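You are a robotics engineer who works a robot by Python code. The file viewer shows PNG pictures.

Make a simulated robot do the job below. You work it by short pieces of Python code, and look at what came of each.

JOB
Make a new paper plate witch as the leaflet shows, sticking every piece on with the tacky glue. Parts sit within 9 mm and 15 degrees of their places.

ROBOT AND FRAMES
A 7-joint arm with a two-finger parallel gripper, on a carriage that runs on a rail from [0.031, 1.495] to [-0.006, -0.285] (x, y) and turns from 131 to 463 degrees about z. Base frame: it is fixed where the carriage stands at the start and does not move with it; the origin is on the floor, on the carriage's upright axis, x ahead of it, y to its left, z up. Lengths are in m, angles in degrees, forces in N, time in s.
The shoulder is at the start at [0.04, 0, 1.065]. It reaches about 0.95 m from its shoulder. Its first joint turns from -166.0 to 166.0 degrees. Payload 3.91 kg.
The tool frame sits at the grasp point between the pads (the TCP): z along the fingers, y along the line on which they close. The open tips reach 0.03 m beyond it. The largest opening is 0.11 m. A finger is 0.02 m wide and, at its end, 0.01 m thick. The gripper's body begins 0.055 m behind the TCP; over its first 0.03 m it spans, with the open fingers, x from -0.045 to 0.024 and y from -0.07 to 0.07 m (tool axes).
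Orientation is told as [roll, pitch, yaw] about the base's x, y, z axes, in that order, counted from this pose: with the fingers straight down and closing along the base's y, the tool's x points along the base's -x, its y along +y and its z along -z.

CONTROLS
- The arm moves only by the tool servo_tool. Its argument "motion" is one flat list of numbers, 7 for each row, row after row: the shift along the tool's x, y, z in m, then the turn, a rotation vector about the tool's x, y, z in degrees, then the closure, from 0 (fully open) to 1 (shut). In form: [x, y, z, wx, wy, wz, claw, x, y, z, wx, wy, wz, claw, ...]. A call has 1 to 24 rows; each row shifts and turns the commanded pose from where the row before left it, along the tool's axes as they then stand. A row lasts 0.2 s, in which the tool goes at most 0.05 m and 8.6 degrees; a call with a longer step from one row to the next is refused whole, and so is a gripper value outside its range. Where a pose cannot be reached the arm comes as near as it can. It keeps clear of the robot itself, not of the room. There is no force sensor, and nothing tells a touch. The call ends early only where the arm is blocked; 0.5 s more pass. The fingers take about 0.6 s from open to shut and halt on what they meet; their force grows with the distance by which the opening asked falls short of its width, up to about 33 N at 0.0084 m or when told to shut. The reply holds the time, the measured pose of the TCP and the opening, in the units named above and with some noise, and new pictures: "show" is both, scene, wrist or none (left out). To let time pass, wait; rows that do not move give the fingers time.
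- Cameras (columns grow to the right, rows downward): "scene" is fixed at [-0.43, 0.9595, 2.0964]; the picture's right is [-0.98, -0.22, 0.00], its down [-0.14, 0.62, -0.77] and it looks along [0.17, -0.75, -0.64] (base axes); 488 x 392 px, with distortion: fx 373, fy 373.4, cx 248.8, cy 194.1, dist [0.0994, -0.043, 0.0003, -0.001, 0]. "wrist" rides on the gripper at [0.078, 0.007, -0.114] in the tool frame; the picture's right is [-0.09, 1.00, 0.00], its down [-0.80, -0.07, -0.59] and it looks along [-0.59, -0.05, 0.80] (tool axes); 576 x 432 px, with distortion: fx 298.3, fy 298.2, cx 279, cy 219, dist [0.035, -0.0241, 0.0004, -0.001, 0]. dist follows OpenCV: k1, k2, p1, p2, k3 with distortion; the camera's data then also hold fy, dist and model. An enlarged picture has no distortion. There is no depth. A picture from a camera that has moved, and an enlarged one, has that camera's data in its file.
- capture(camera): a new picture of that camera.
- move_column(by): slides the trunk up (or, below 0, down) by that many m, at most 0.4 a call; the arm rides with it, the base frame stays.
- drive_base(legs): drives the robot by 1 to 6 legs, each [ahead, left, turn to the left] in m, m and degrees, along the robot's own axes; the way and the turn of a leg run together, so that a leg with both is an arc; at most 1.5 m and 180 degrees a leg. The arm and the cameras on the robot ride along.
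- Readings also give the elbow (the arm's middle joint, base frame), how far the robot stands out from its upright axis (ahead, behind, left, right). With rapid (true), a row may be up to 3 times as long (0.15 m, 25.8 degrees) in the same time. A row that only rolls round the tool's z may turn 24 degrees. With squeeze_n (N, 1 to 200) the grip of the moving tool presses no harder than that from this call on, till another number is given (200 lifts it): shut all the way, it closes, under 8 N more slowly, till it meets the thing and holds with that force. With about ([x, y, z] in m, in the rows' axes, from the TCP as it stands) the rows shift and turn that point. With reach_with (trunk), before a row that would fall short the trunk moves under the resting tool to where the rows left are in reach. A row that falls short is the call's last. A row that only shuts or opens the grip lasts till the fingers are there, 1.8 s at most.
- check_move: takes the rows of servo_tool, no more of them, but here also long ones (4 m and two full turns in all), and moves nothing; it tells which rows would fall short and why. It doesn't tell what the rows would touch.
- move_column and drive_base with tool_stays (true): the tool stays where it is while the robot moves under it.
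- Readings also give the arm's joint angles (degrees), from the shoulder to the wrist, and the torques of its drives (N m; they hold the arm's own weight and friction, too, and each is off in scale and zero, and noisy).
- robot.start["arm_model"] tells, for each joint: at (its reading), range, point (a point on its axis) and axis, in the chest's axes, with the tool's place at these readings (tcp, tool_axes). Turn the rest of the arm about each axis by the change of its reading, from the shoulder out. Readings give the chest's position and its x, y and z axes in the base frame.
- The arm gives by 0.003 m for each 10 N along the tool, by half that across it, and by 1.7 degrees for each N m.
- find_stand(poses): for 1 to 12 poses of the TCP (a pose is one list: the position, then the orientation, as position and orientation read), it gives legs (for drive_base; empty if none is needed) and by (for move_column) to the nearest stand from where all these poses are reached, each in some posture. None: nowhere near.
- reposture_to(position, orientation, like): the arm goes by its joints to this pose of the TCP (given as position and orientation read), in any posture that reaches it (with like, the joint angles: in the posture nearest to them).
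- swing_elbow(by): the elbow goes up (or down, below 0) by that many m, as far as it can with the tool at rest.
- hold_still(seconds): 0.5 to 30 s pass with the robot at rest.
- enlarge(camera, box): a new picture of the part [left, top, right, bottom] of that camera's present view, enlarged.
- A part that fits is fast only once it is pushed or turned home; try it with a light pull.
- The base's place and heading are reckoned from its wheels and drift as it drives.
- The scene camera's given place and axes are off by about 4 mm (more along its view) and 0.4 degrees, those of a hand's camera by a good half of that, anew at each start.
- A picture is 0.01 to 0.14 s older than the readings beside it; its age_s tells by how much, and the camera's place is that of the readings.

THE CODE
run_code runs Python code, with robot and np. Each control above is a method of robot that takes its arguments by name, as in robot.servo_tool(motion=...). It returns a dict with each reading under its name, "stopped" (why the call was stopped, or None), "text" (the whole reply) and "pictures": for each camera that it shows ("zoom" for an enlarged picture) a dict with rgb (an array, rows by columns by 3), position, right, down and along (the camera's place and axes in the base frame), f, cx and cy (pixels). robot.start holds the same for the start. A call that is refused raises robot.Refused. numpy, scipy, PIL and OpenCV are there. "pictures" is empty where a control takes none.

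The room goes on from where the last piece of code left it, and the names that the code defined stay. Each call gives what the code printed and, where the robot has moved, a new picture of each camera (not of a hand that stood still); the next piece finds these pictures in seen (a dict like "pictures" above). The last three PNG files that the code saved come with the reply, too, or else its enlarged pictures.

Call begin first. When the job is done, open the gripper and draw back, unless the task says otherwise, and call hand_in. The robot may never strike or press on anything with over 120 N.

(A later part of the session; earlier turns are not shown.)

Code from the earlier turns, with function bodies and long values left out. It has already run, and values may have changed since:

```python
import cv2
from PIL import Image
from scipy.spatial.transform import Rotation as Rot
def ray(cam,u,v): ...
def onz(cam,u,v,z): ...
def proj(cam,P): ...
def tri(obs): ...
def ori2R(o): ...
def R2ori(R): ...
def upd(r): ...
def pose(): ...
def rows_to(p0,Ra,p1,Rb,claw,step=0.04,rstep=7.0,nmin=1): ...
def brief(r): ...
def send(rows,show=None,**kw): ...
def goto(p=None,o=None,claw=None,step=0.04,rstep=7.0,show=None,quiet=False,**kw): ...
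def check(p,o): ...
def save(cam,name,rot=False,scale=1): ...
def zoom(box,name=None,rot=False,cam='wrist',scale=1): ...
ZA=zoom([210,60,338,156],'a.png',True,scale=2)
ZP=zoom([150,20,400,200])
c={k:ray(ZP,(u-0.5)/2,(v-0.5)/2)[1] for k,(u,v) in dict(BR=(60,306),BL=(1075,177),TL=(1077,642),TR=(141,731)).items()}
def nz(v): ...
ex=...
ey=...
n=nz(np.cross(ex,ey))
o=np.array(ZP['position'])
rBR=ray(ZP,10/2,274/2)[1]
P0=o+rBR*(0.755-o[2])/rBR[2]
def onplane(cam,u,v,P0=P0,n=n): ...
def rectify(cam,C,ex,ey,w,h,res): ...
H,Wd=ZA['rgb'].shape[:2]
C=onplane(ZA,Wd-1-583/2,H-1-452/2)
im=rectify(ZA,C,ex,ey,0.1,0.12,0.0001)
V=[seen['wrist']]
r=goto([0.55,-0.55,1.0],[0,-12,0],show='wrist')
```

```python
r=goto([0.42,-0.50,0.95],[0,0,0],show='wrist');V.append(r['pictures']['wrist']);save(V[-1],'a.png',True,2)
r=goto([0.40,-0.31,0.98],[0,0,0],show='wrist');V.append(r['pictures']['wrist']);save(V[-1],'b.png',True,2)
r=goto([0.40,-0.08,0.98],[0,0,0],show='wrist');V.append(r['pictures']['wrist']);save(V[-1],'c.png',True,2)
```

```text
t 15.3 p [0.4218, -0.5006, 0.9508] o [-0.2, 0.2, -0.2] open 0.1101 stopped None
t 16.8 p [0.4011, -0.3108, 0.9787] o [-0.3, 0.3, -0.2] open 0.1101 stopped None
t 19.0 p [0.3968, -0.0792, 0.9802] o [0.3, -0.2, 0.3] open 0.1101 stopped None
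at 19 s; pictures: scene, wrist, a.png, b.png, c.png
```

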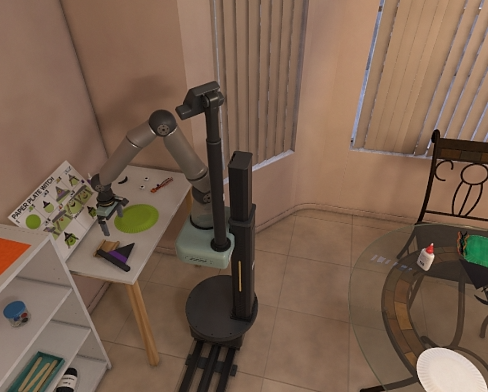

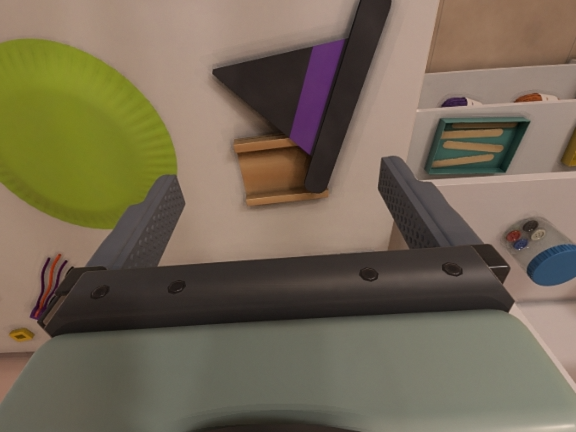

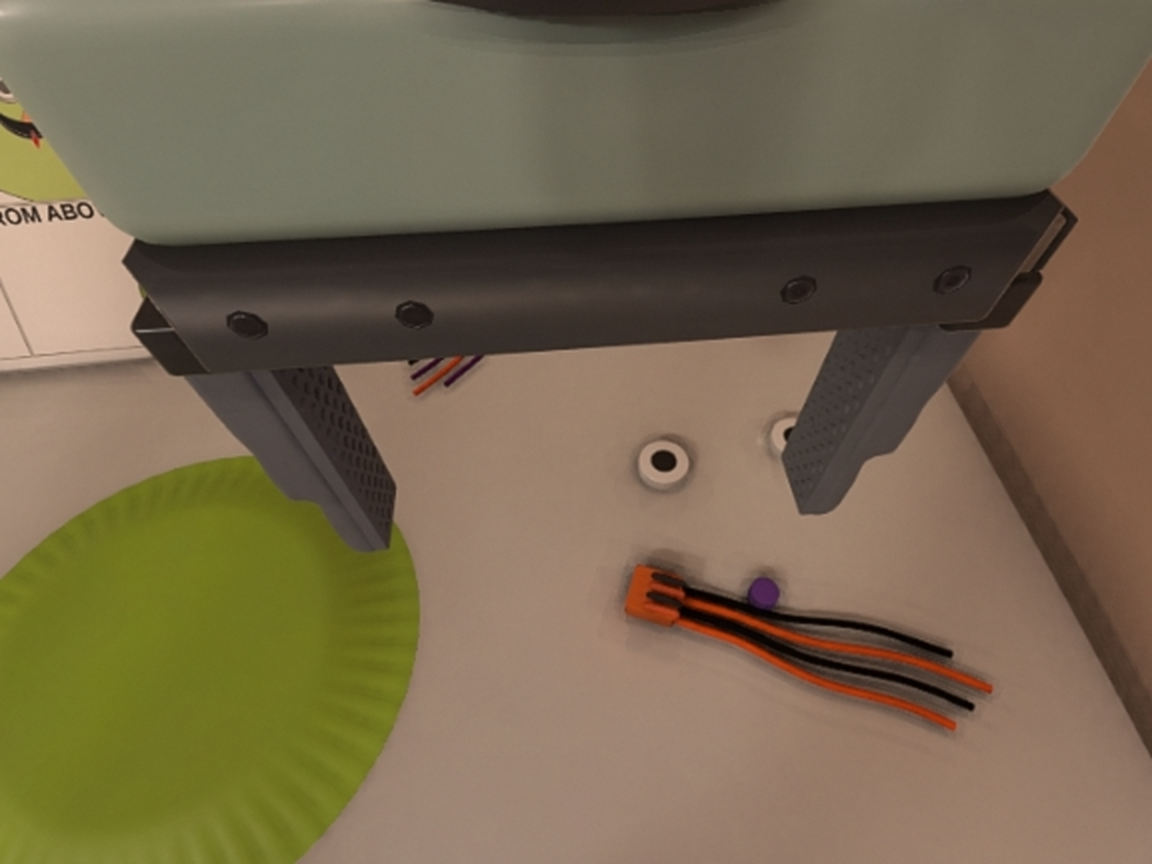

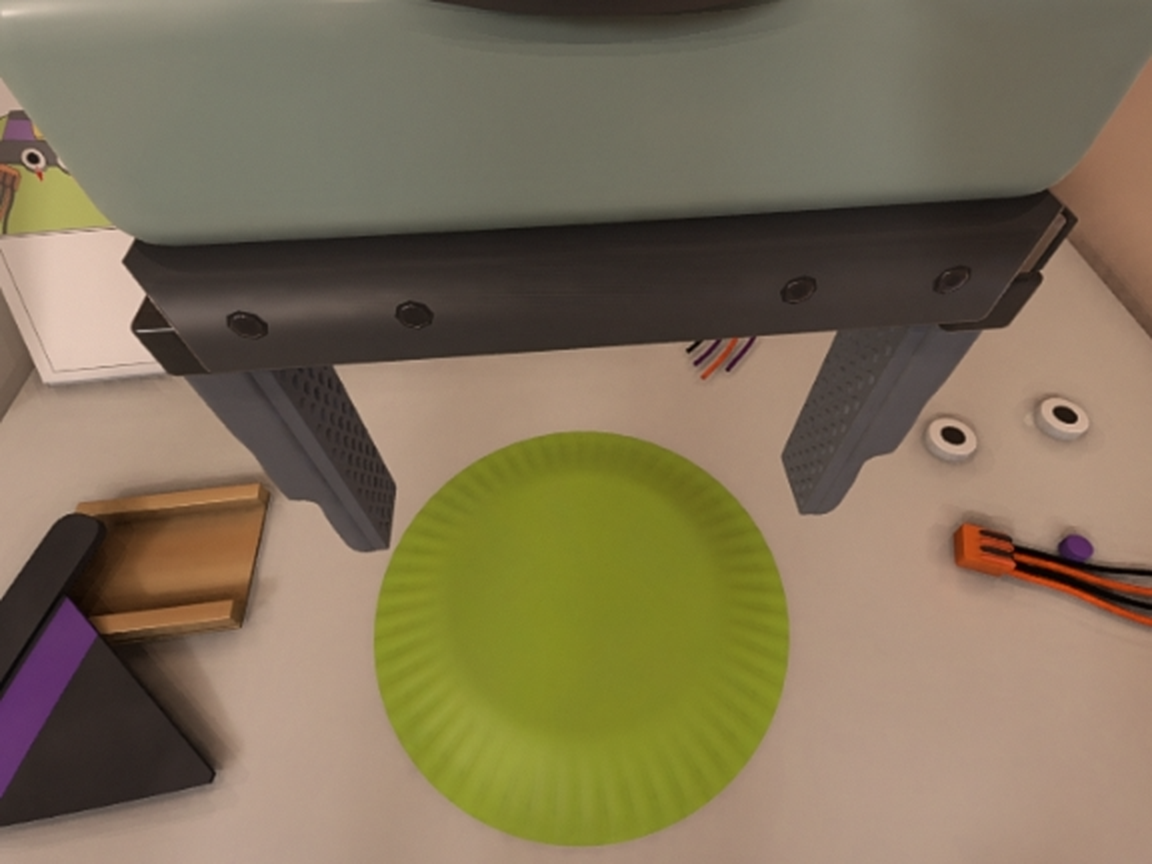

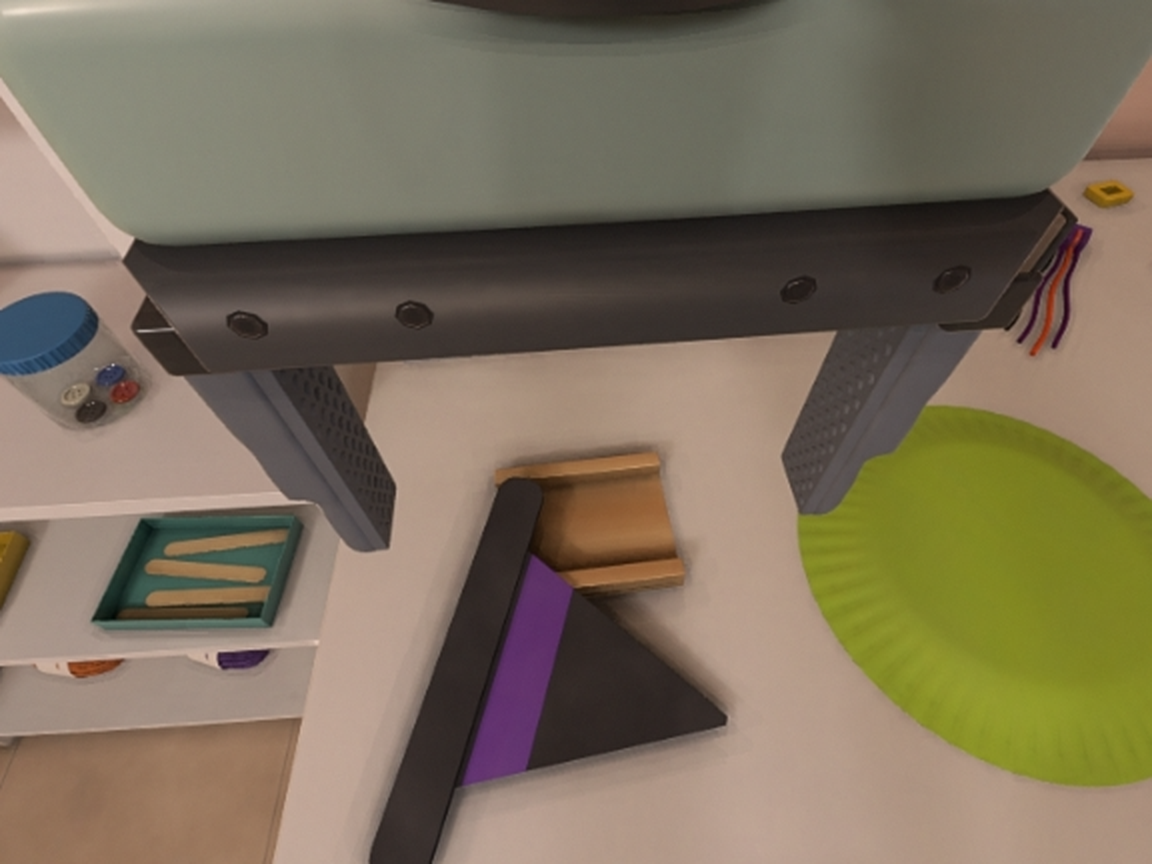

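```python
for i in range(3):
    r=robot.enlarge(camera='wrist',box=[200,0,400,150]);z=r['pictures']['zoom'];print(z['position'],z['along'],z['right'],r.get('position'),r.get('t'))
for i in range(3):
    r=robot.capture(camera='wrist');z=r['pictures']['wrist'];print(z['position'],z['along'],z['right'],r.get('position'),r.get('orientation'),r.get('t'))
print(r.keys())
p,R=pose()
print(R.T@(z['position']-p),R.T@z['right'],R.T@z['down'],R.T@z['along'])
def ortho(cam,x0,x1,y0,y1,z,res=0.0005):
    # up = +x, right = -y
    return rectify(cam,np.array([(x0+x1)/2,(y0+y1)/2,z]),np.array([0,-1.,0]),np.array([1.,0,0]),y1-y0,x1-x0,res)
def grid(im,x0,x1,y0,y1,res,st=0.05):
    im=im.copy()
    for x in np.arange(np.ceil(x0/st-1e-9)*st,x1,st):
        v=int(round((x1-x)/res));cv2.line(im,(0,v),(im.shape[1],v),(0,255,255),1);cv2.putText(im,'%.2f'%x,(2,v-2),0,0.4,(255,255,255),1)
    for y in np.arange(np.ceil(y0/st-1e-9)*st,y1,st):
        u=int(round((y1-y)/res));cv2.line(im,(u,0),(u,im.shape[0]),(0,255,255),1);cv2.putText(im,'%.2f'%y,(u+2,12),0,0.4,(255,255,255),1)
    return im
B=(0.25,0.9,-0.8,0.12)
Image.fromarray(grid(ortho(V[0],*B,0.75,0.0008),*B,0.0008)).save('a.png')
Image.fromarray(grid(ortho(V[1],*B,0.75,0.0008),*B,0.0008)).save('b.png')
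Image.fromarray(grid(ortho(V[4],*B,0.75,0.0008),*B,0.0008)).save('c.png')
```

```text
[ 0.3183 -0.074   1.0932] [ 0.5945 -0.0448 -0.8028] [0.0827 0.9966 0.0057] None None
[ 0.3183 -0.074   1.0932] [ 0.5945 -0.0448 -0.8028] [0.0827 0.9966 0.0057] None None
[ 0.3183 -0.074   1.0932] [ 0.5945 -0.0448 -0.8028] [0.0827 0.9966 0.0057] None None
[ 0.3183 -0.074   1.0932] [ 0.5945 -0.0448 -0.8028] [0.0827 0.9966 0.0057] None None None
[ 0.3183 -0.074   1.0932] [ 0.5945 -0.0448 -0.8028] [0.0827 0.9966 0.0057] None None None
[ 0.3183 -0.074   1.0932] [ 0.5945 -0.0448 -0.8028] [0.0827 0.9966 0.0057] None None None
dict_keys(['stopped', 'text', 'taken', 'pictures'])
[ 0.0781  0.0062 -0.1132] [-0.0879  0.9962 -0.0002] [-0.8015 -0.0708 -0.5938] [-0.5915 -0.0521  0.8046]
at 19 s; pictures: a.png, b.png, c.png
```

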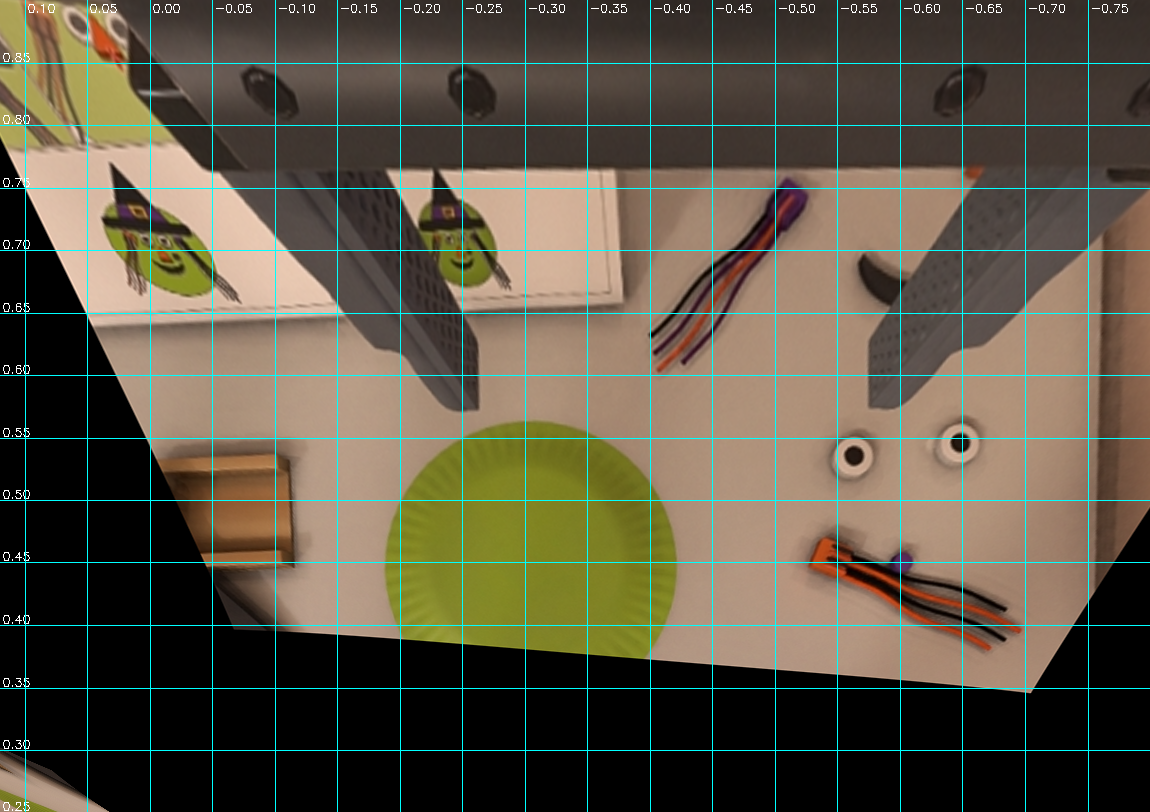

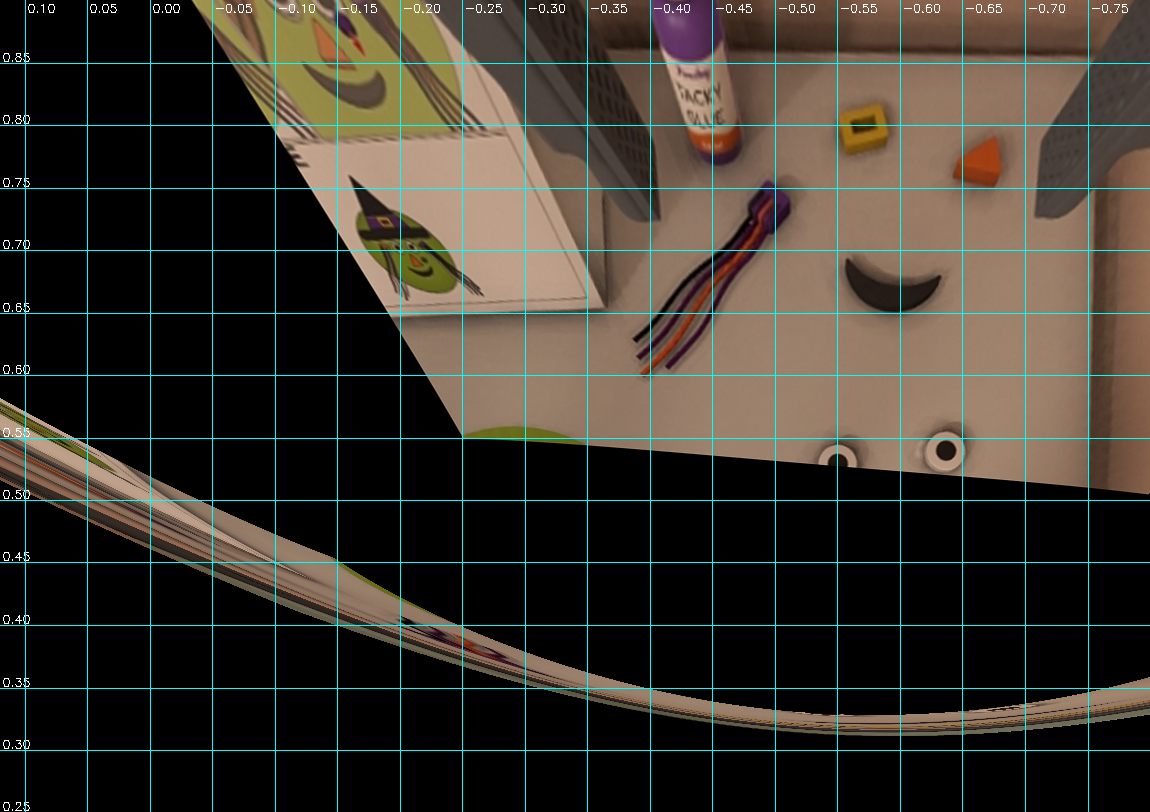

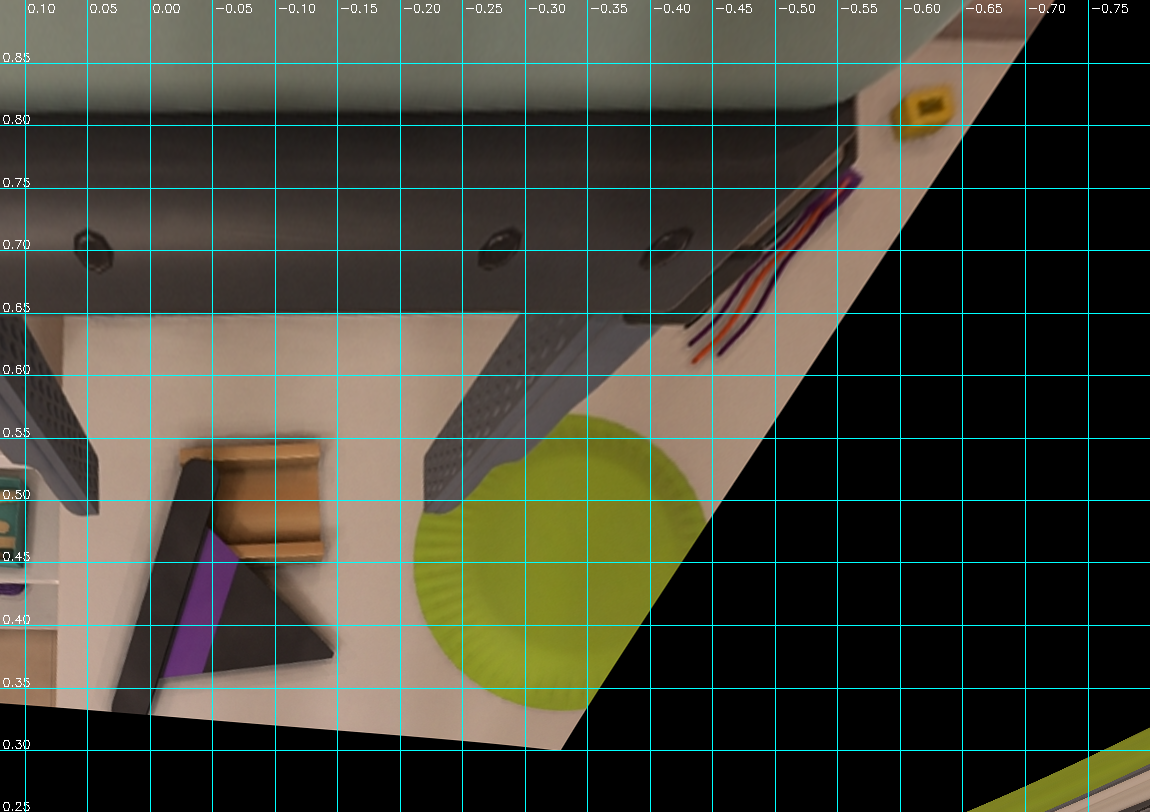

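```python
def snap(wait=0.5):
    r=upd(robot.hold_still(seconds=wait))
    c=robot.capture(camera='wrist')['pictures']['wrist'];c=dict(c);c['p'],c['R']=pose();c['q']=r['joint angles'];return c
CAL=[]
goto([0.45,-0.40,0.98],[0,0,0],quiet=True)
for p,o in [([0.50,-0.56,0.93],[0,0,0]),([0.50,-0.57,0.88],[0,0,0]),([0.50,-0.54,0.92],[0,0,-45]),([0.52,-0.54,0.93],[0,0,-90]),([0.58,-0.55,0.93],[0,0,-135]),([0.53,-0.52,0.98],[10,-10,-60]),([0.50,-0.58,0.95],[0,0,35])]:
    r=goto(p,o,step=0.045,rstep=8)
    if r['stopped']:break
    CAL.append(snap());print(CAL[-1]['q'])
def sheet(ims,name,cols=3,scale=1):
    ims=[np.asarray(i['rgb'] if isinstance(i,dict) else i).astype(np.uint8) for i in ims]
    h=max(i.shape[0] for i in ims);w=max(i.shape[1] for i in ims);rows=(len(ims)+cols-1)//cols
    S=np.zeros((rows*h,cols*w,3),np.uint8)
    for k,i in enumerate(ims):S[k//cols*h:k//cols*h+i.shape[0],k%cols*w:k%cols*w+i.shape[1]]=i
    im=Image.fromarray(S)
    if scale!=1: im=im.resize((int(im.width*scale),int(im.height*scale)),Image.LANCZOS)
    im.save(name)
sheet(CAL,'a.png')
```

```text
t 23.4 p [0.5006, -0.5619, 0.9255] o [0.3, 0.0, 0.0] open 0.1101 stopped None
[19.0, 39.2, -19.6, 94.1, 16.4, 49.7, -45.3]
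t 24.8 p [0.4988, -0.5694, 0.882] o [-0.2, 0.0, -0.1] open 0.1101 stopped None
[20.6, 43.7, -18.1, 94.4, 17.6, 44.7, -46.7]
t 26.9 p [0.501, -0.5389, 0.9198] o [-0.3, 0.1, -45.0] open 0.1101 stopped None
[8.4, 41.0, -31.3, 96.7, 26.2, 49.8, -6.1]
t 29.1 p [0.5201, -0.5413, 0.931] o [0.1, 0.2, -89.9] open 0.1101 stopped None
[2.4, 45.0, -40.7, 92.7, 34.4, 55.5, 34.9]
t 31.2 p [0.5804, -0.5507, 0.9291] o [-0.2, 0.1, -135.2] open 0.1101 stopped None
[0.1, 56.0, -49.0, 77.9, 43.4, 65.6, 80.6]
t 34.0 p [0.5283, -0.5202, 0.9805] o [10.0, -10.1, -59.8] open 0.1101 stopped None
[3.1, 32.0, -34.0, 102.3, 33.4, 41.0, 4.3]
t 37.4 p [0.5017, -0.5799, 0.9496] o [0.0, 0.1, 35.4] open 0.1101 stopped None
[23.9, 38.1, -15.0, 90.6, 11.5, 53.1, -78.3]
at 38 s; pictures: scene, wrist, a.png
```

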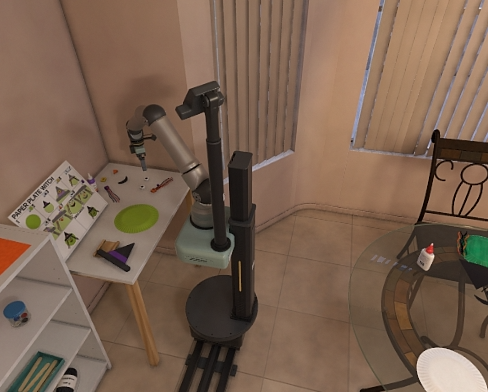

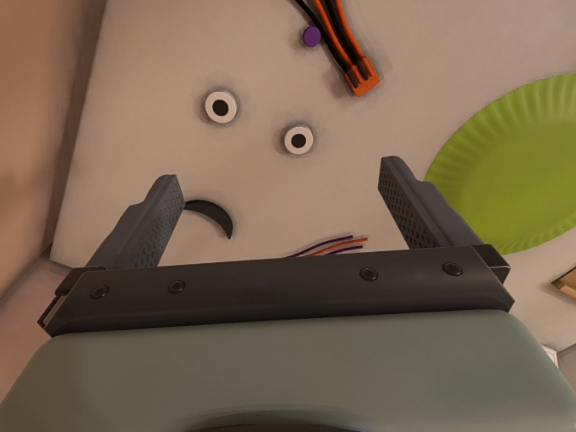

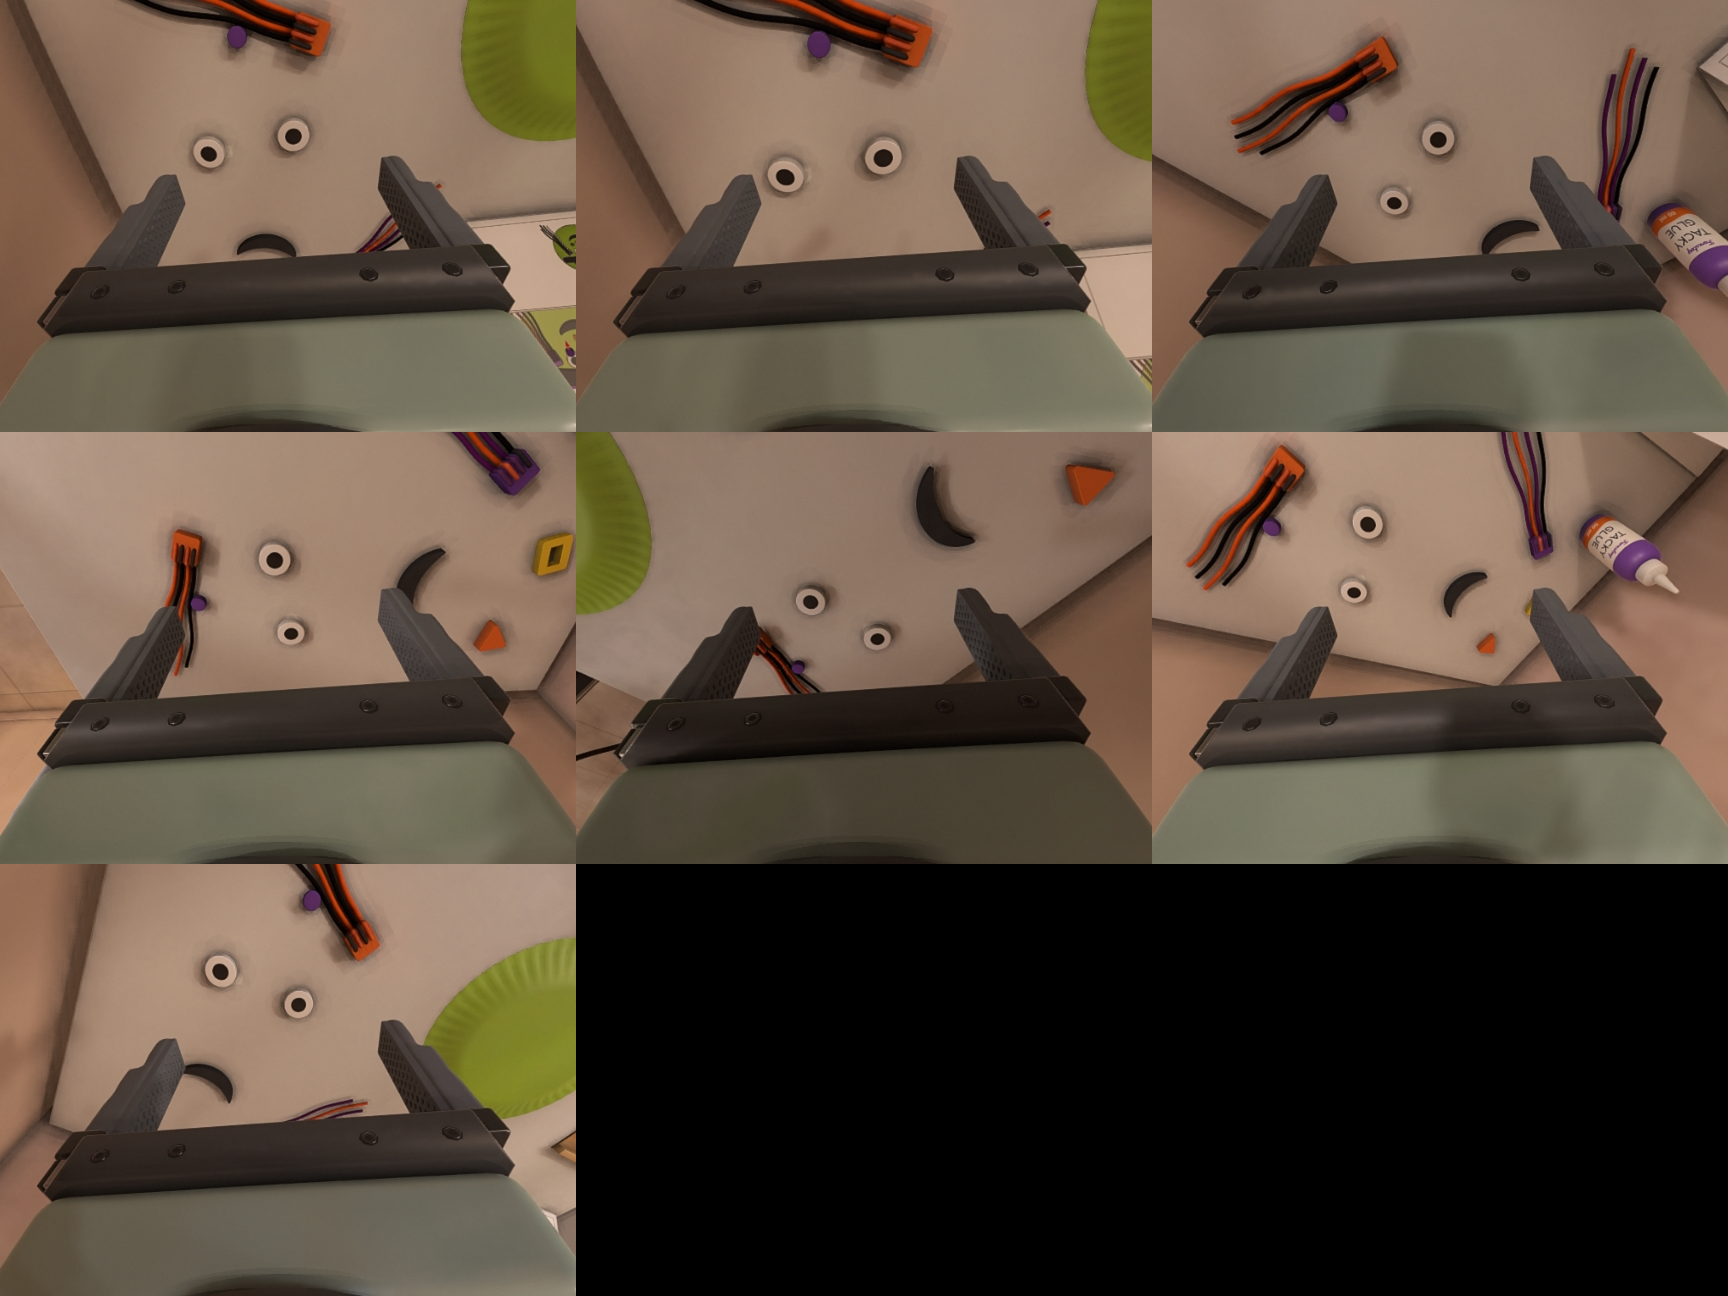

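```python
from scipy.optimize import least_squares
def darkc(cam,u,v,rad=12):
    im=np.asarray(cam['rgb']).astype(float).mean(2)
    u0,v0=int(u),int(v);sub=im[v0-rad:v0+rad+1,u0-rad:u0+rad+1]
    lo=sub.min();hi=np.percentile(sub,85);m=(sub<(lo+hi)/2).astype(np.uint8)
    n,l=cv2.connectedComponents(m);k=l[rad,rad];m=cv2.dilate((l==k).astype(np.uint8),np.ones((3,3)))
    w=np.clip((hi*0.9-sub)/(hi*0.9-lo-8),0,1)*m;Y,X=np.mgrid[:2*rad+1,:2*rad+1]
    return u0-rad+(w*X).sum()/w.sum(),v0-rad+(w*Y).sum()/w.sum()
g=[[(293,136),(208,154)],[(307,158),(209,177)],[(286,139),(242,203)],[(274,128),(291,201)],[(234,170),(301,207)],[(216,92),(202,161)],[(298,141),(220,107)]]
OBS=[]
for c,gg in zip(CAL,g):
    for j,(u,v) in enumerate(gg): OBS.append((c,j)+darkc(c,u,v))
for c,gg in [(V[0],[(176,150),(122,161)]),(V[2],[(576-1-663/2,432-1-461/2)]),(V[3],[(575-954/2,431-436/2),(575-1065/2,431-414/2)])]:
    for j,(u,v) in enumerate(gg): OBS.append((c,j)+darkc(c,u,v,9))
def corr(cam,x):
    Rc=np.stack([cam['right'],cam['down'],cam['along']],1);U,_,Vt=np.linalg.svd(Rc);Rc=U@Vt
    c=dict(cam);c['position']=np.array(cam['position'])+Rc@x[:3];R2=Rc@Rot.from_rotvec(x[3:6]).as_matrix()
    c['right'],c['down'],c['along']=R2.T;return c
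def res(x,obs,prior=True):
    r=[proj(corr(c,x[:6]),x[6+3*j:9+3*j])[0]-[u,v] for c,j,u,v in obs]
    r=np.concatenate(r)
    return np.concatenate([r,x[:3]/0.003*0.7,x[3:6]/np.radians(0.3)*0.7]) if prior else r
x0=np.r_[np.zeros(6),0.53,-0.55,0.78,0.54,-0.63,0.78]
for j in (0,1): print(tri([(c,u,v) for c,jj,u,v in OBS if jj==j]))
s=least_squares(res,x0,args=(OBS,));print(s.x[:3],np.degrees(s.x[3:6]),s.x[6:]);print(res(s.x,OBS,False).reshape(-1,2).T)
print(np.sqrt(np.diag(np.linalg.inv(s.jac.T@s.jac)))*0.7)
for c in CAL: print(c['R'].T@(c['position']-c['p']),c['R'].T@c['along'],c['R'].T@c['right'])
```

```text
(array([ 0.5166, -0.5491,  0.7908]), [0.002, 0.0008, 0.0024, 0.0024, 0.0015, 0.0017, 0.0009, 0.0024, 0.0013, 0.0045])
(array([ 0.5255, -0.6246,  0.7921]), [0.0016, 0.0003, 0.0023, 0.0019, 0.0008, 0.0017, 0.0009, 0.0021, 0.004])
[ 0.0007 -0.0029 -0.0038] [0.0968 0.0214 0.1161] [ 0.5157 -0.5484  0.7841  0.525  -0.6266  0.7842]
[[-0.4151 -0.7485 -0.4262 -0.2562  1.217   1.1222 -0.5661 -0.405   0.3974  0.3666 -0.1449 -0.1007  0.3004  0.2411  0.2396  0.0587 -0.4233 -0.2057 -0.0603]
 [-1.1588 -1.0022 -0.0199 -0.1968  0.7071  0.555  -0.4937 -0.3398  0.1598  0.2276 -0.0236 -0.0379  1.0309  0.9216 -0.2387 -0.2703 -0.202   0.1549  0.1123]]
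[0.0009 0.0012 0.0016 0.0034 0.003  0.0025 0.0003 0.0003 0.0022 0.0004 0.0005 0.0023]
[ 0.0771  0.0079 -0.1131] [-0.5916 -0.0518  0.8046] [-0.0882  0.9961 -0.0007]
[ 0.0778  0.008  -0.113 ] [-0.5916 -0.0529  0.8045] [-0.088   0.9961  0.0007]
[ 0.0776  0.005  -0.1129] [-0.5925 -0.0532  0.8037] [-0.0905  0.9959 -0.0009]
[ 0.078   0.0078 -0.1125] [-0.5915 -0.0532  0.8046] [-0.0883  0.9961  0.0009]
[ 0.0776  0.0063 -0.1134] [-0.5934 -0.0519  0.8033] [-0.0872  0.9962  0.0002]
[ 0.0788  0.0069 -0.1126] [-0.5914 -0.0516  0.8048] [-0.0869  0.9962  0.0001]
[ 0.0788  0.0064 -0.1127] [-0.5923 -0.0498  0.8042] [-0.0867  0.9963 -0.0023]
at 38 s; pictures: none, as the robot has not moved
```

```python
XC=s.x[:6].copy()
A=[snap() for i in range(5)]
for c in A: print(c['position'],c['along'],c['p'],R2ori(c['R']),c['q'])
Tc=np.mean([c['R'].T@(c['position']-c['p']) for c in CAL+A],0)
Rc_=Rot.from_matrix([c['R'].T@np.stack([c['right'],c['down'],c['along']],1) for c in CAL+A]).mean().as_matrix()
print(Tc,Rc_.T)
camT=dict(A[0]);camT['position']=Tc;camT['right'],camT['down'],camT['along']=Rc_.T
pts=np.array([[0.01,0.055,0.03],[-0.01,0.055,0.03],[0.01,-0.055,0.03],[-0.01,-0.055,0.03]])
print(proj(camT,pts));print(proj(corr(camT,XC),pts))
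z1=zoom([360,140,440,220],'a.png',scale=1.5);z2=zoom([125,160,205,240],'b.png',scale=1.5)
print(z1['rgb'].shape,z1['f'],z1['cx'],z1['cy'])
```

```text
[ 0.4338 -0.62    1.0623] [ 0.5112  0.3006 -0.8052] [ 0.5016 -0.5798  0.9495] [ 0.   0.1 35.3] [23.9, 38.1, -15.0, 90.6, 11.5, 53.1, -78.3]
[ 0.4338 -0.62    1.0623] [ 0.5112  0.3006 -0.8052] [ 0.5016 -0.5798  0.9495] [ 0.   0.1 35.3] [23.9, 38.1, -15.0, 90.6, 11.5, 53.1, -78.3]
[ 0.4338 -0.62    1.0623] [ 0.5112  0.3006 -0.8052] [ 0.5016 -0.5798  0.9495] [ 0.   0.1 35.3] [23.9, 38.1, -15.0, 90.6, 11.5, 53.1, -78.3]
[ 0.4338 -0.6199  1.0623] [ 0.5112  0.3006 -0.8052] [ 0.5016 -0.5798  0.9495] [ 0.   0.1 35.3] [23.9, 38.1, -15.0, 90.6, 11.5, 53.1, -78.3]
[ 0.4338 -0.62    1.0623] [ 0.5112  0.3006 -0.8052] [ 0.5016 -0.5798  0.9495] [ 0.   0.1 35.3] [23.9, 38.1, -15.0, 90.6, 11.5, 53.1, -78.3]
[ 0.0783  0.0067 -0.1128] [[-0.0876  0.9962 -0.0011]
 [-0.8011 -0.0711 -0.5944]
 [-0.5921 -0.0512  0.8042]]
[[384.782  153.1362]
 [380.2513 187.0558]
 [173.6997 170.2175]
 [184.245  201.8351]]
[[380.4936 160.6753]
 [376.4504 193.2805]
 [174.6936 177.4864]
 [184.9569 207.922 ]]
(435, 576, 3) 1627.8 -368.8 429.6
at 40 s; pictures: scene, wrist, a.png, b.png
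```

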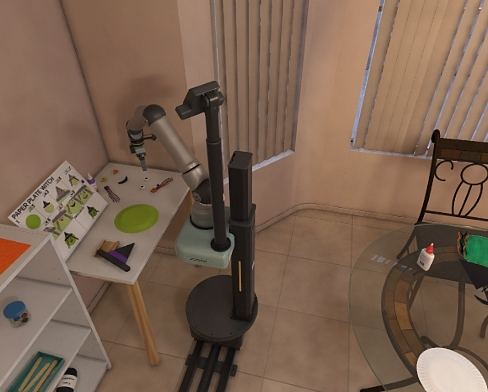

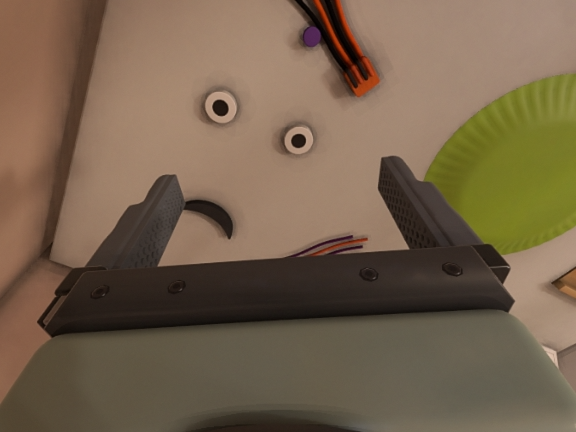

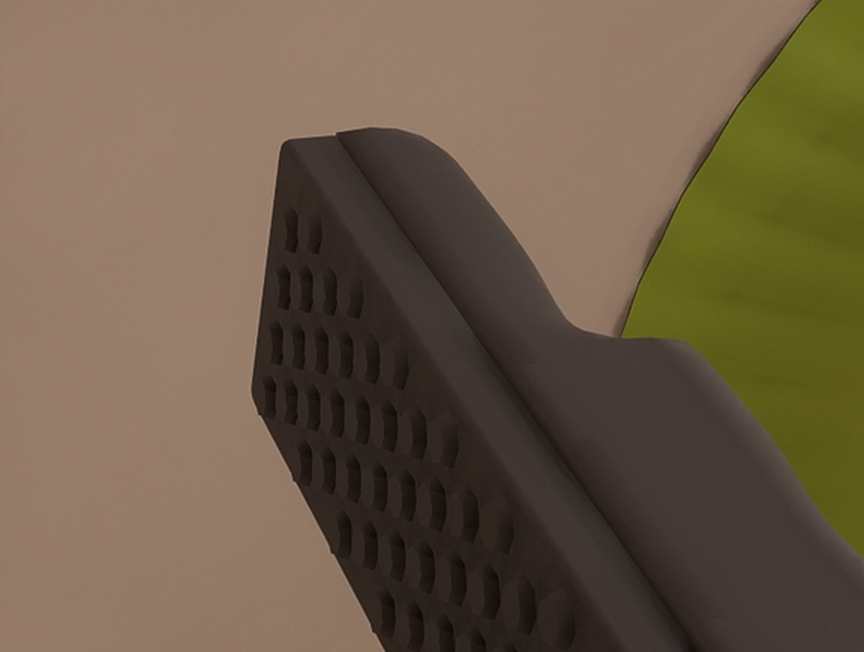

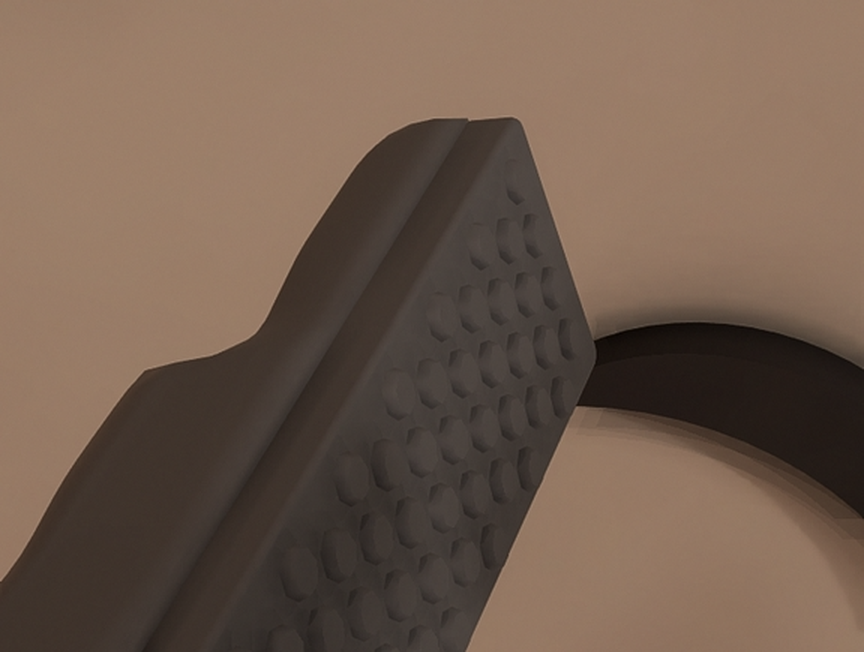

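```python
def toT(z):
    c=dict(z);c['position']=Tc;c['right'],c['down'],c['along']=Rc_.T;return c
FO=[(toT(z1),1,1,188.5,93.2),(toT(z1),-1,1,167.2,264.5),(toT(z2),1,-1,344.5,78.5),(toT(z2),-1,-1,397.2,234.5)]
def res2(x):
    r=res(x[:12],OBS)
    f=np.concatenate([(proj(corr(c,x[:6]),[sx*x[12],sy*0.055,x[13]])[0]-[u,v])/5.5 for c,sx,sy,u,v in FO])
    return np.concatenate([r,f,[(x[12]-0.0095)/0.001,(x[13]-0.030)/0.0007]])
s=least_squares(res2,np.r_[x0,0.01,0.03]);print(s.x[:3],np.degrees(s.x[3:6]),s.x[6:]);print(s.fun[:38].reshape(-1,2).T,s.fun[38:])
print(np.sqrt(np.diag(np.linalg.inv(s.jac.T@s.jac)))*0.7)
XC=s.x[:6].copy()
def cc(cam): return corr(cam,XC)
```

```text
[ 0.0007 -0.0005 -0.004 ] [ 0.2277 -0.063   0.1343] [ 0.5157 -0.5487  0.7874  0.5249 -0.6262  0.7876  0.0095  0.0302]
[[-0.223  -0.5456 -0.161  -0.1337  1.4699  1.3706 -0.1305 -0.0074  0.7403  0.6362  0.45    0.461   0.5701  0.5806 -0.0582 -0.0471 -0.5246 -1.0028 -0.6908]
 [-1.6285 -1.376  -0.4665 -0.4941  0.4859  0.487  -0.7596 -0.4523  0.1667  0.3391  0.1845  0.0858  0.5312  0.4508 -0.1295 -0.1468  0.0229  0.561   0.5503]] [ 0.172  -0.128  -0.9443  0.5312 -0.147   0.3133 -0.9381  0.436  -0.7295  0.1797 -0.0046  0.1361 -0.1131  0.5647  0.0192  0.2654]
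[0.0005 0.0006 0.0007 0.0031 0.0019 0.0019 0.0003 0.0003 0.0011 0.0004 0.0004 0.0013 0.0002 0.0005]
at 40 s; pictures: none, as the robot has not moved
```

```python
def greenmask(cam):
    im=np.asarray(cam['rgb']).astype(float);R_,G_,B_=im[...,0],im[...,1],im[...,2]
    m=((G_-B_)/(G_+1)>0.5)&(G_>0.85*R_)&(G_>50)
    n,l,st,_=cv2.connectedComponentsWithStats(m.astype(np.uint8))
    if n<2: return None
    k=1+np.argmax(st[1:,4]);return (l==k).astype(np.uint8)
def rimpts(cam):
    m=greenmask(cam);cs,_=cv2.findContours(m,cv2.RETR_EXTERNAL,cv2.CHAIN_APPROX_NONE);p=max(cs,key=len)[:,0]
    H,W=m.shape;im=np.asarray(cam['rgb']).astype(float)
    out=[];ctr=p.mean(0)
    for u,v in p[::3]:
        if u<4 or v<4 or u>W-5 or v>H-5: continue
        d=nz(np.array([u,v])-ctr);q=(np.array([u,v])+3*d).round().astype(int);c=im[q[1],q[0]]
        if c[0]>120 and c[0]>c[2]*1.15: out.append((u+0.5*d[0],v+0.5*d[1]))
    return np.array(out)
def rays(cam,uv):
    K=np.array([[cam['f'],0,cam['cx']],[0,cam.get('fy',cam['f']),cam['cy']],[0,0,1.]]);d=np.array(cam.get('dist',np.zeros(5)),float)
    p=cv2.undistortPoints(np.array(uv,float)[:,None,:],K,d)[:,0]
    return p[:,:1]*cam['right']+p[:,1:]*cam['down']+cam['along']
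def onzs(cam,uv,z):
    r=rays(cam,uv);o=np.array(cam['position']);return o+r*((z-o[2])/r[:,2])[:,None]
PV=[(cc(c),rimpts(c)) for c in [V[0],V[2],V[3],V[4],CAL[0],CAL[4],CAL[6]]]
def rp(x): return np.concatenate([np.linalg.norm(onzs(c,p,x[2])[:,:2]-x[:2],axis=1)-x[3] for c,p in PV])
sp=least_squares(rp,[0.44,-0.31,0.77,0.11],loss='soft_l1',f_scale=0.001);print(sp.x,np.std(sp.fun))
for c,p in PV:
    e=np.linalg.norm(onzs(c,p,sp.x[2])[:,:2]-sp.x[:2],axis=1)-sp.x[3];print(len(p),np.median(e),e.std())
B=(0.3,0.85,-0.76,-0.15)
Image.fromarray(grid(ortho(cc(V[3]),*B,0.787,0.0005),*B,0.0005)).save('a.png')
Image.fromarray(grid(ortho(cc(V[1]),*B,0.785,0.0005),*B,0.0005)).save('b.png')
Image.fromarray(grid(ortho(cc(CAL[5]),*B,0.785,0.0005),*B,0.0005)).save('c.png')
```

```text
[ 0.4362 -0.3087  0.778   0.1094] 0.0022801922220238337
124 -3.541143133228841e-05 0.0009043698448190306
96 -0.00020947584303958322 0.0007060866702846238
195 -2.1833051525810276e-05 0.0006773547556680649
109 4.95897815115387e-05 0.0007698267162208561
67 0.0015019349792200626 0.0008150319913208996
67 -0.0012923970029981302 0.0010562455372596007
82 1.2448098931916451e-05 0.006047637082818256
at 40 s; pictures: a.png, b.png, c.png
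```

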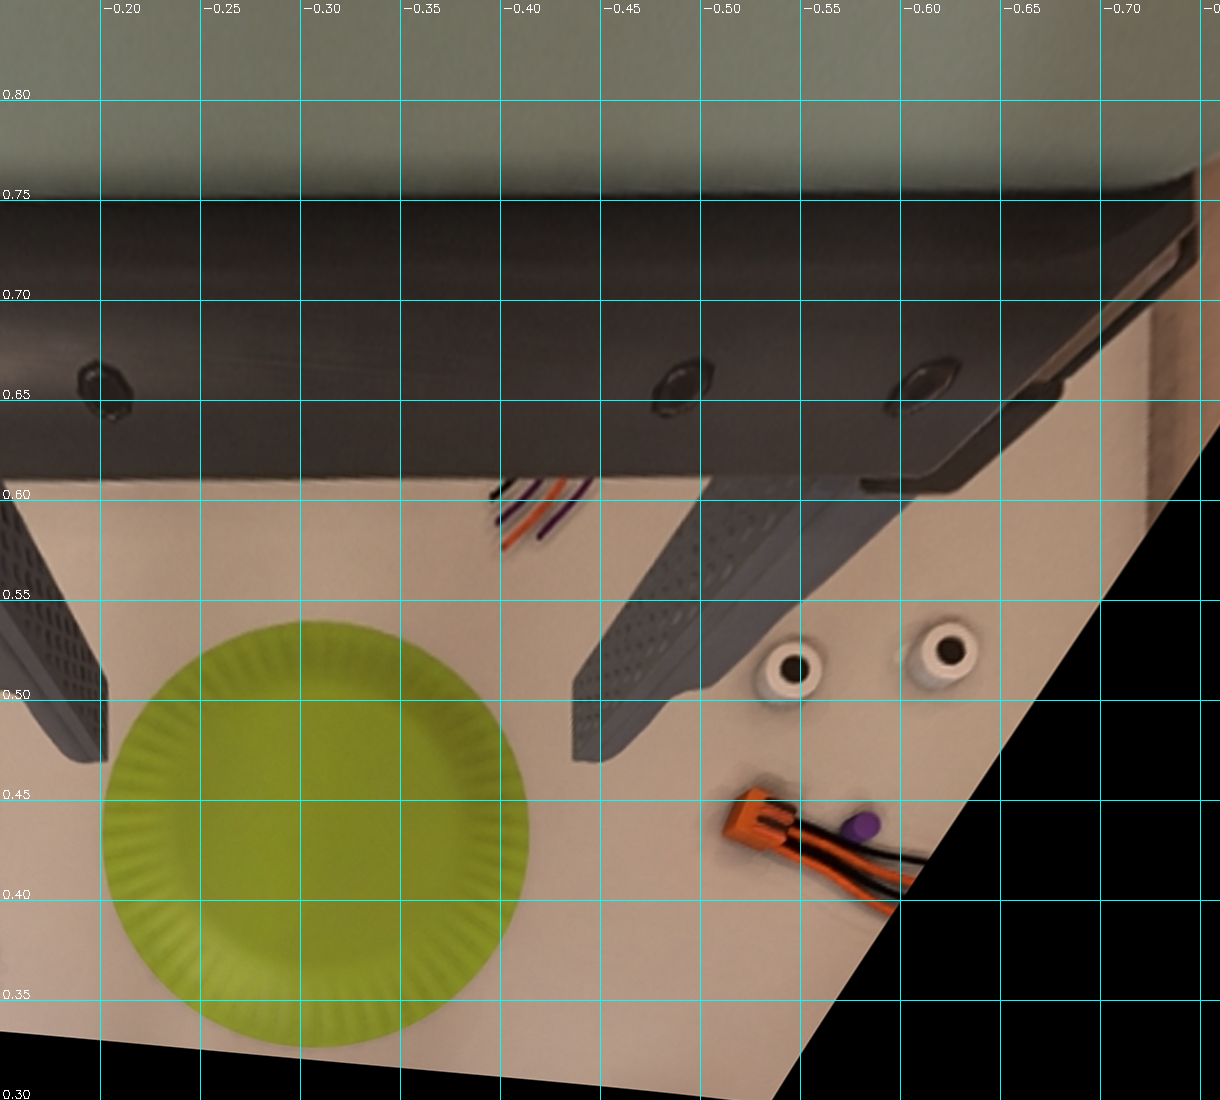

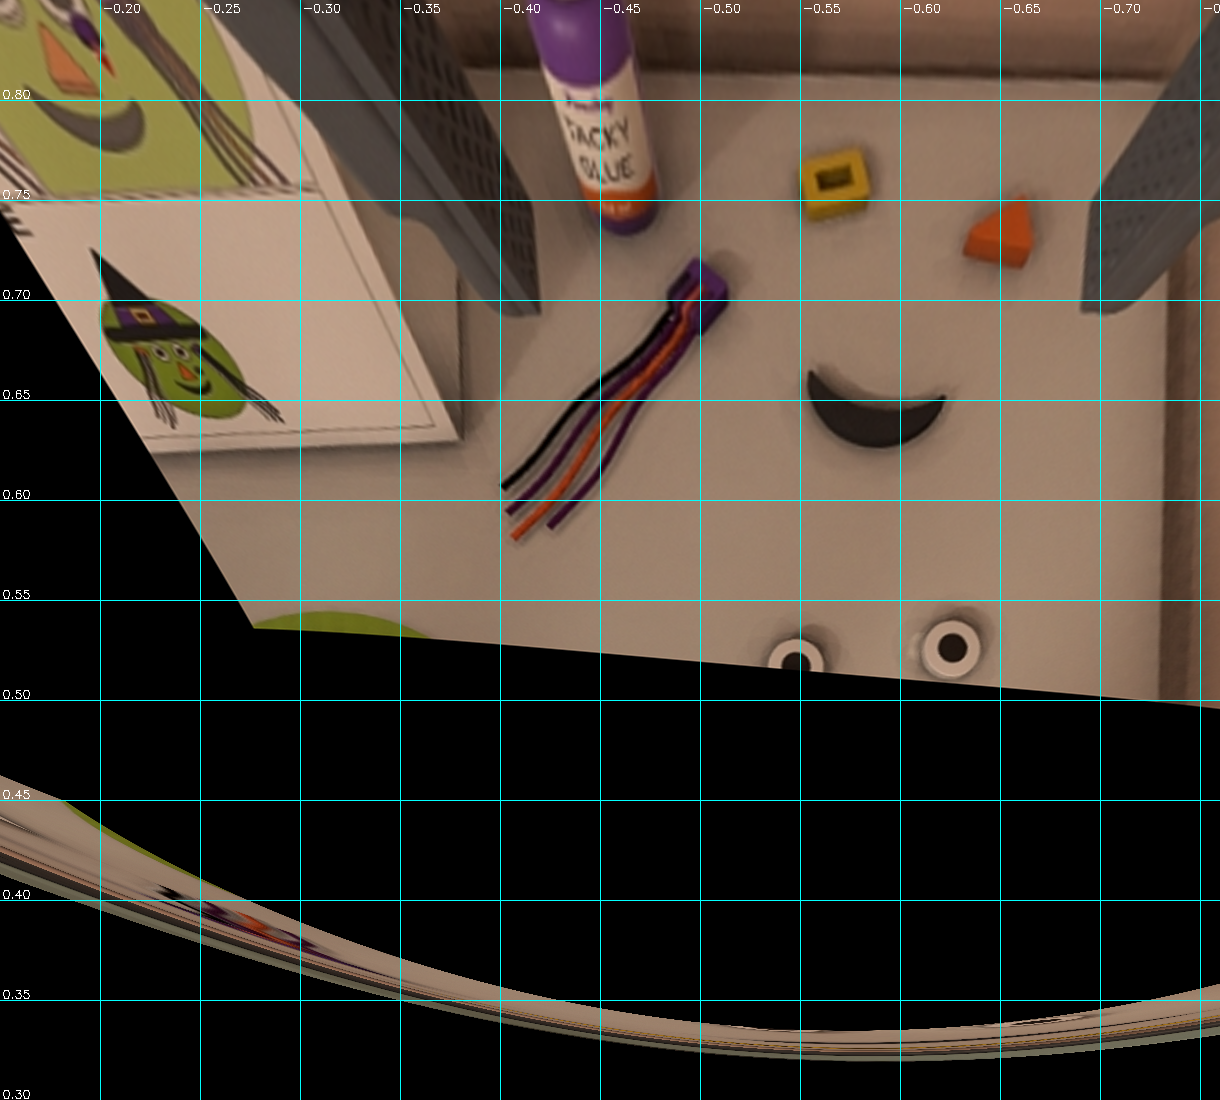

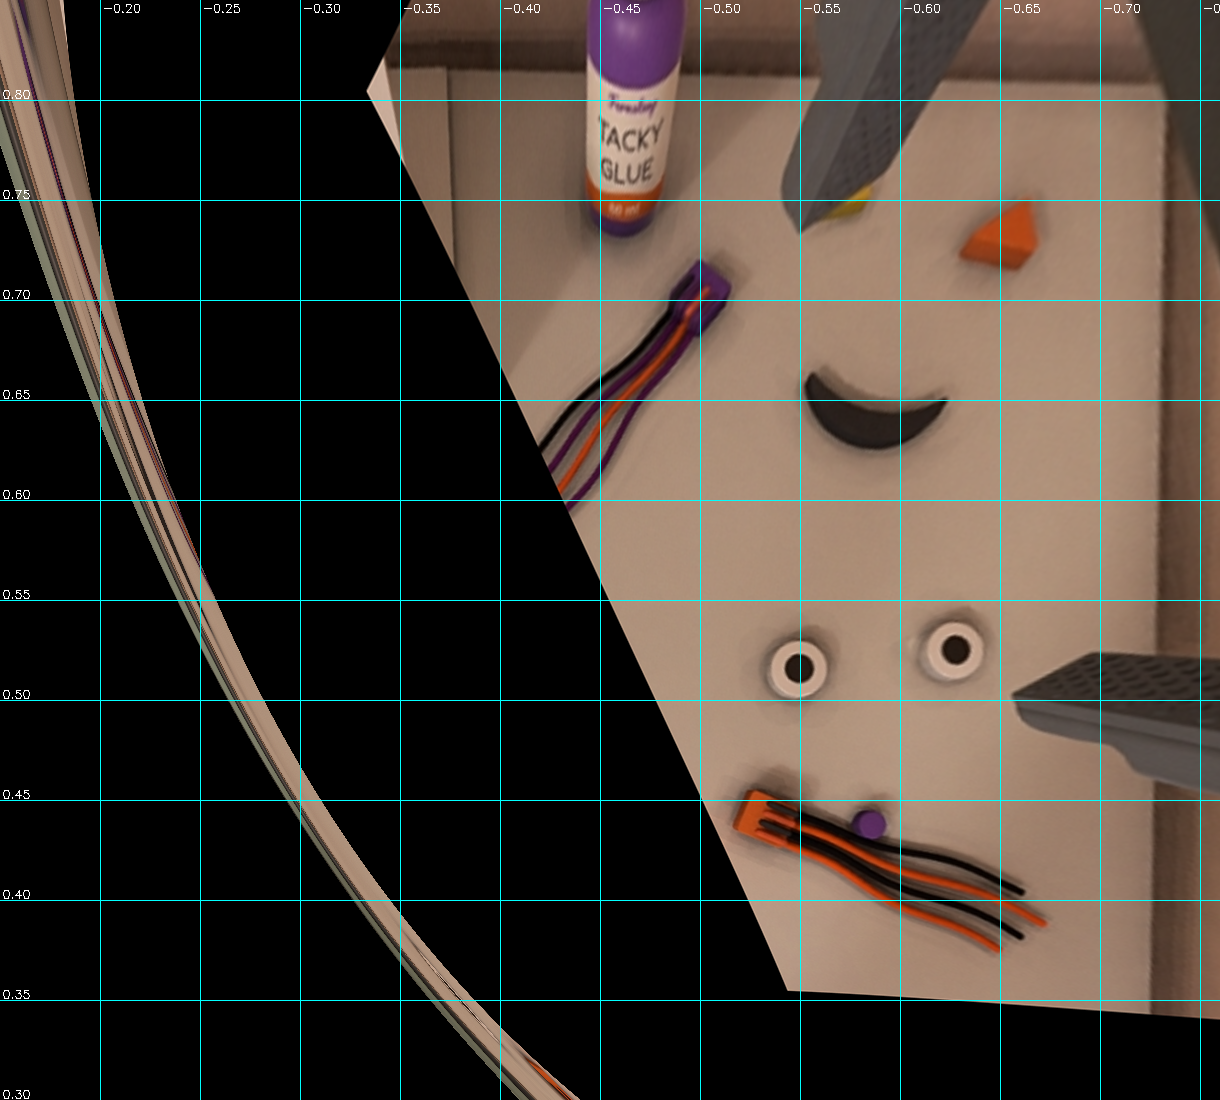

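```python
ZT=0.778;PC=np.array([0.4362,-0.3087])
def snapz(box,wait=0.5):
    c=snap(wait);z=dict(zoom(box));return cc(c),cc(z)
goto([0.45,-0.35,0.98],[0,0,0],quiet=True)
HV=[]
goto([0.36,-0.03,0.93],[0,0,0]);HV.append(snapz([130,0,470,255]))
zoom([75,170,145,260],'a.png',False,'scene',2)
goto([0.42,-0.06,0.93],[0,0,90]);HV.append(snapz([80,0,500,260]))
zoom([75,170,145,260],'b.png',False,'scene',2)
sheet([h[1] for h in HV],'c.png',2,1.5)
```

```text
t 45.1 p [0.3643, -0.0298, 0.9336] o [0.1, 0.0, 0.0] open 0.1101 stopped None
t 48.8 p [0.4163, -0.0617, 0.9303] o [-0.1, -0.1, 89.8] open 0.1101 stopped None
at 49 s; pictures: scene, wrist, a.png, b.png, c.png
```

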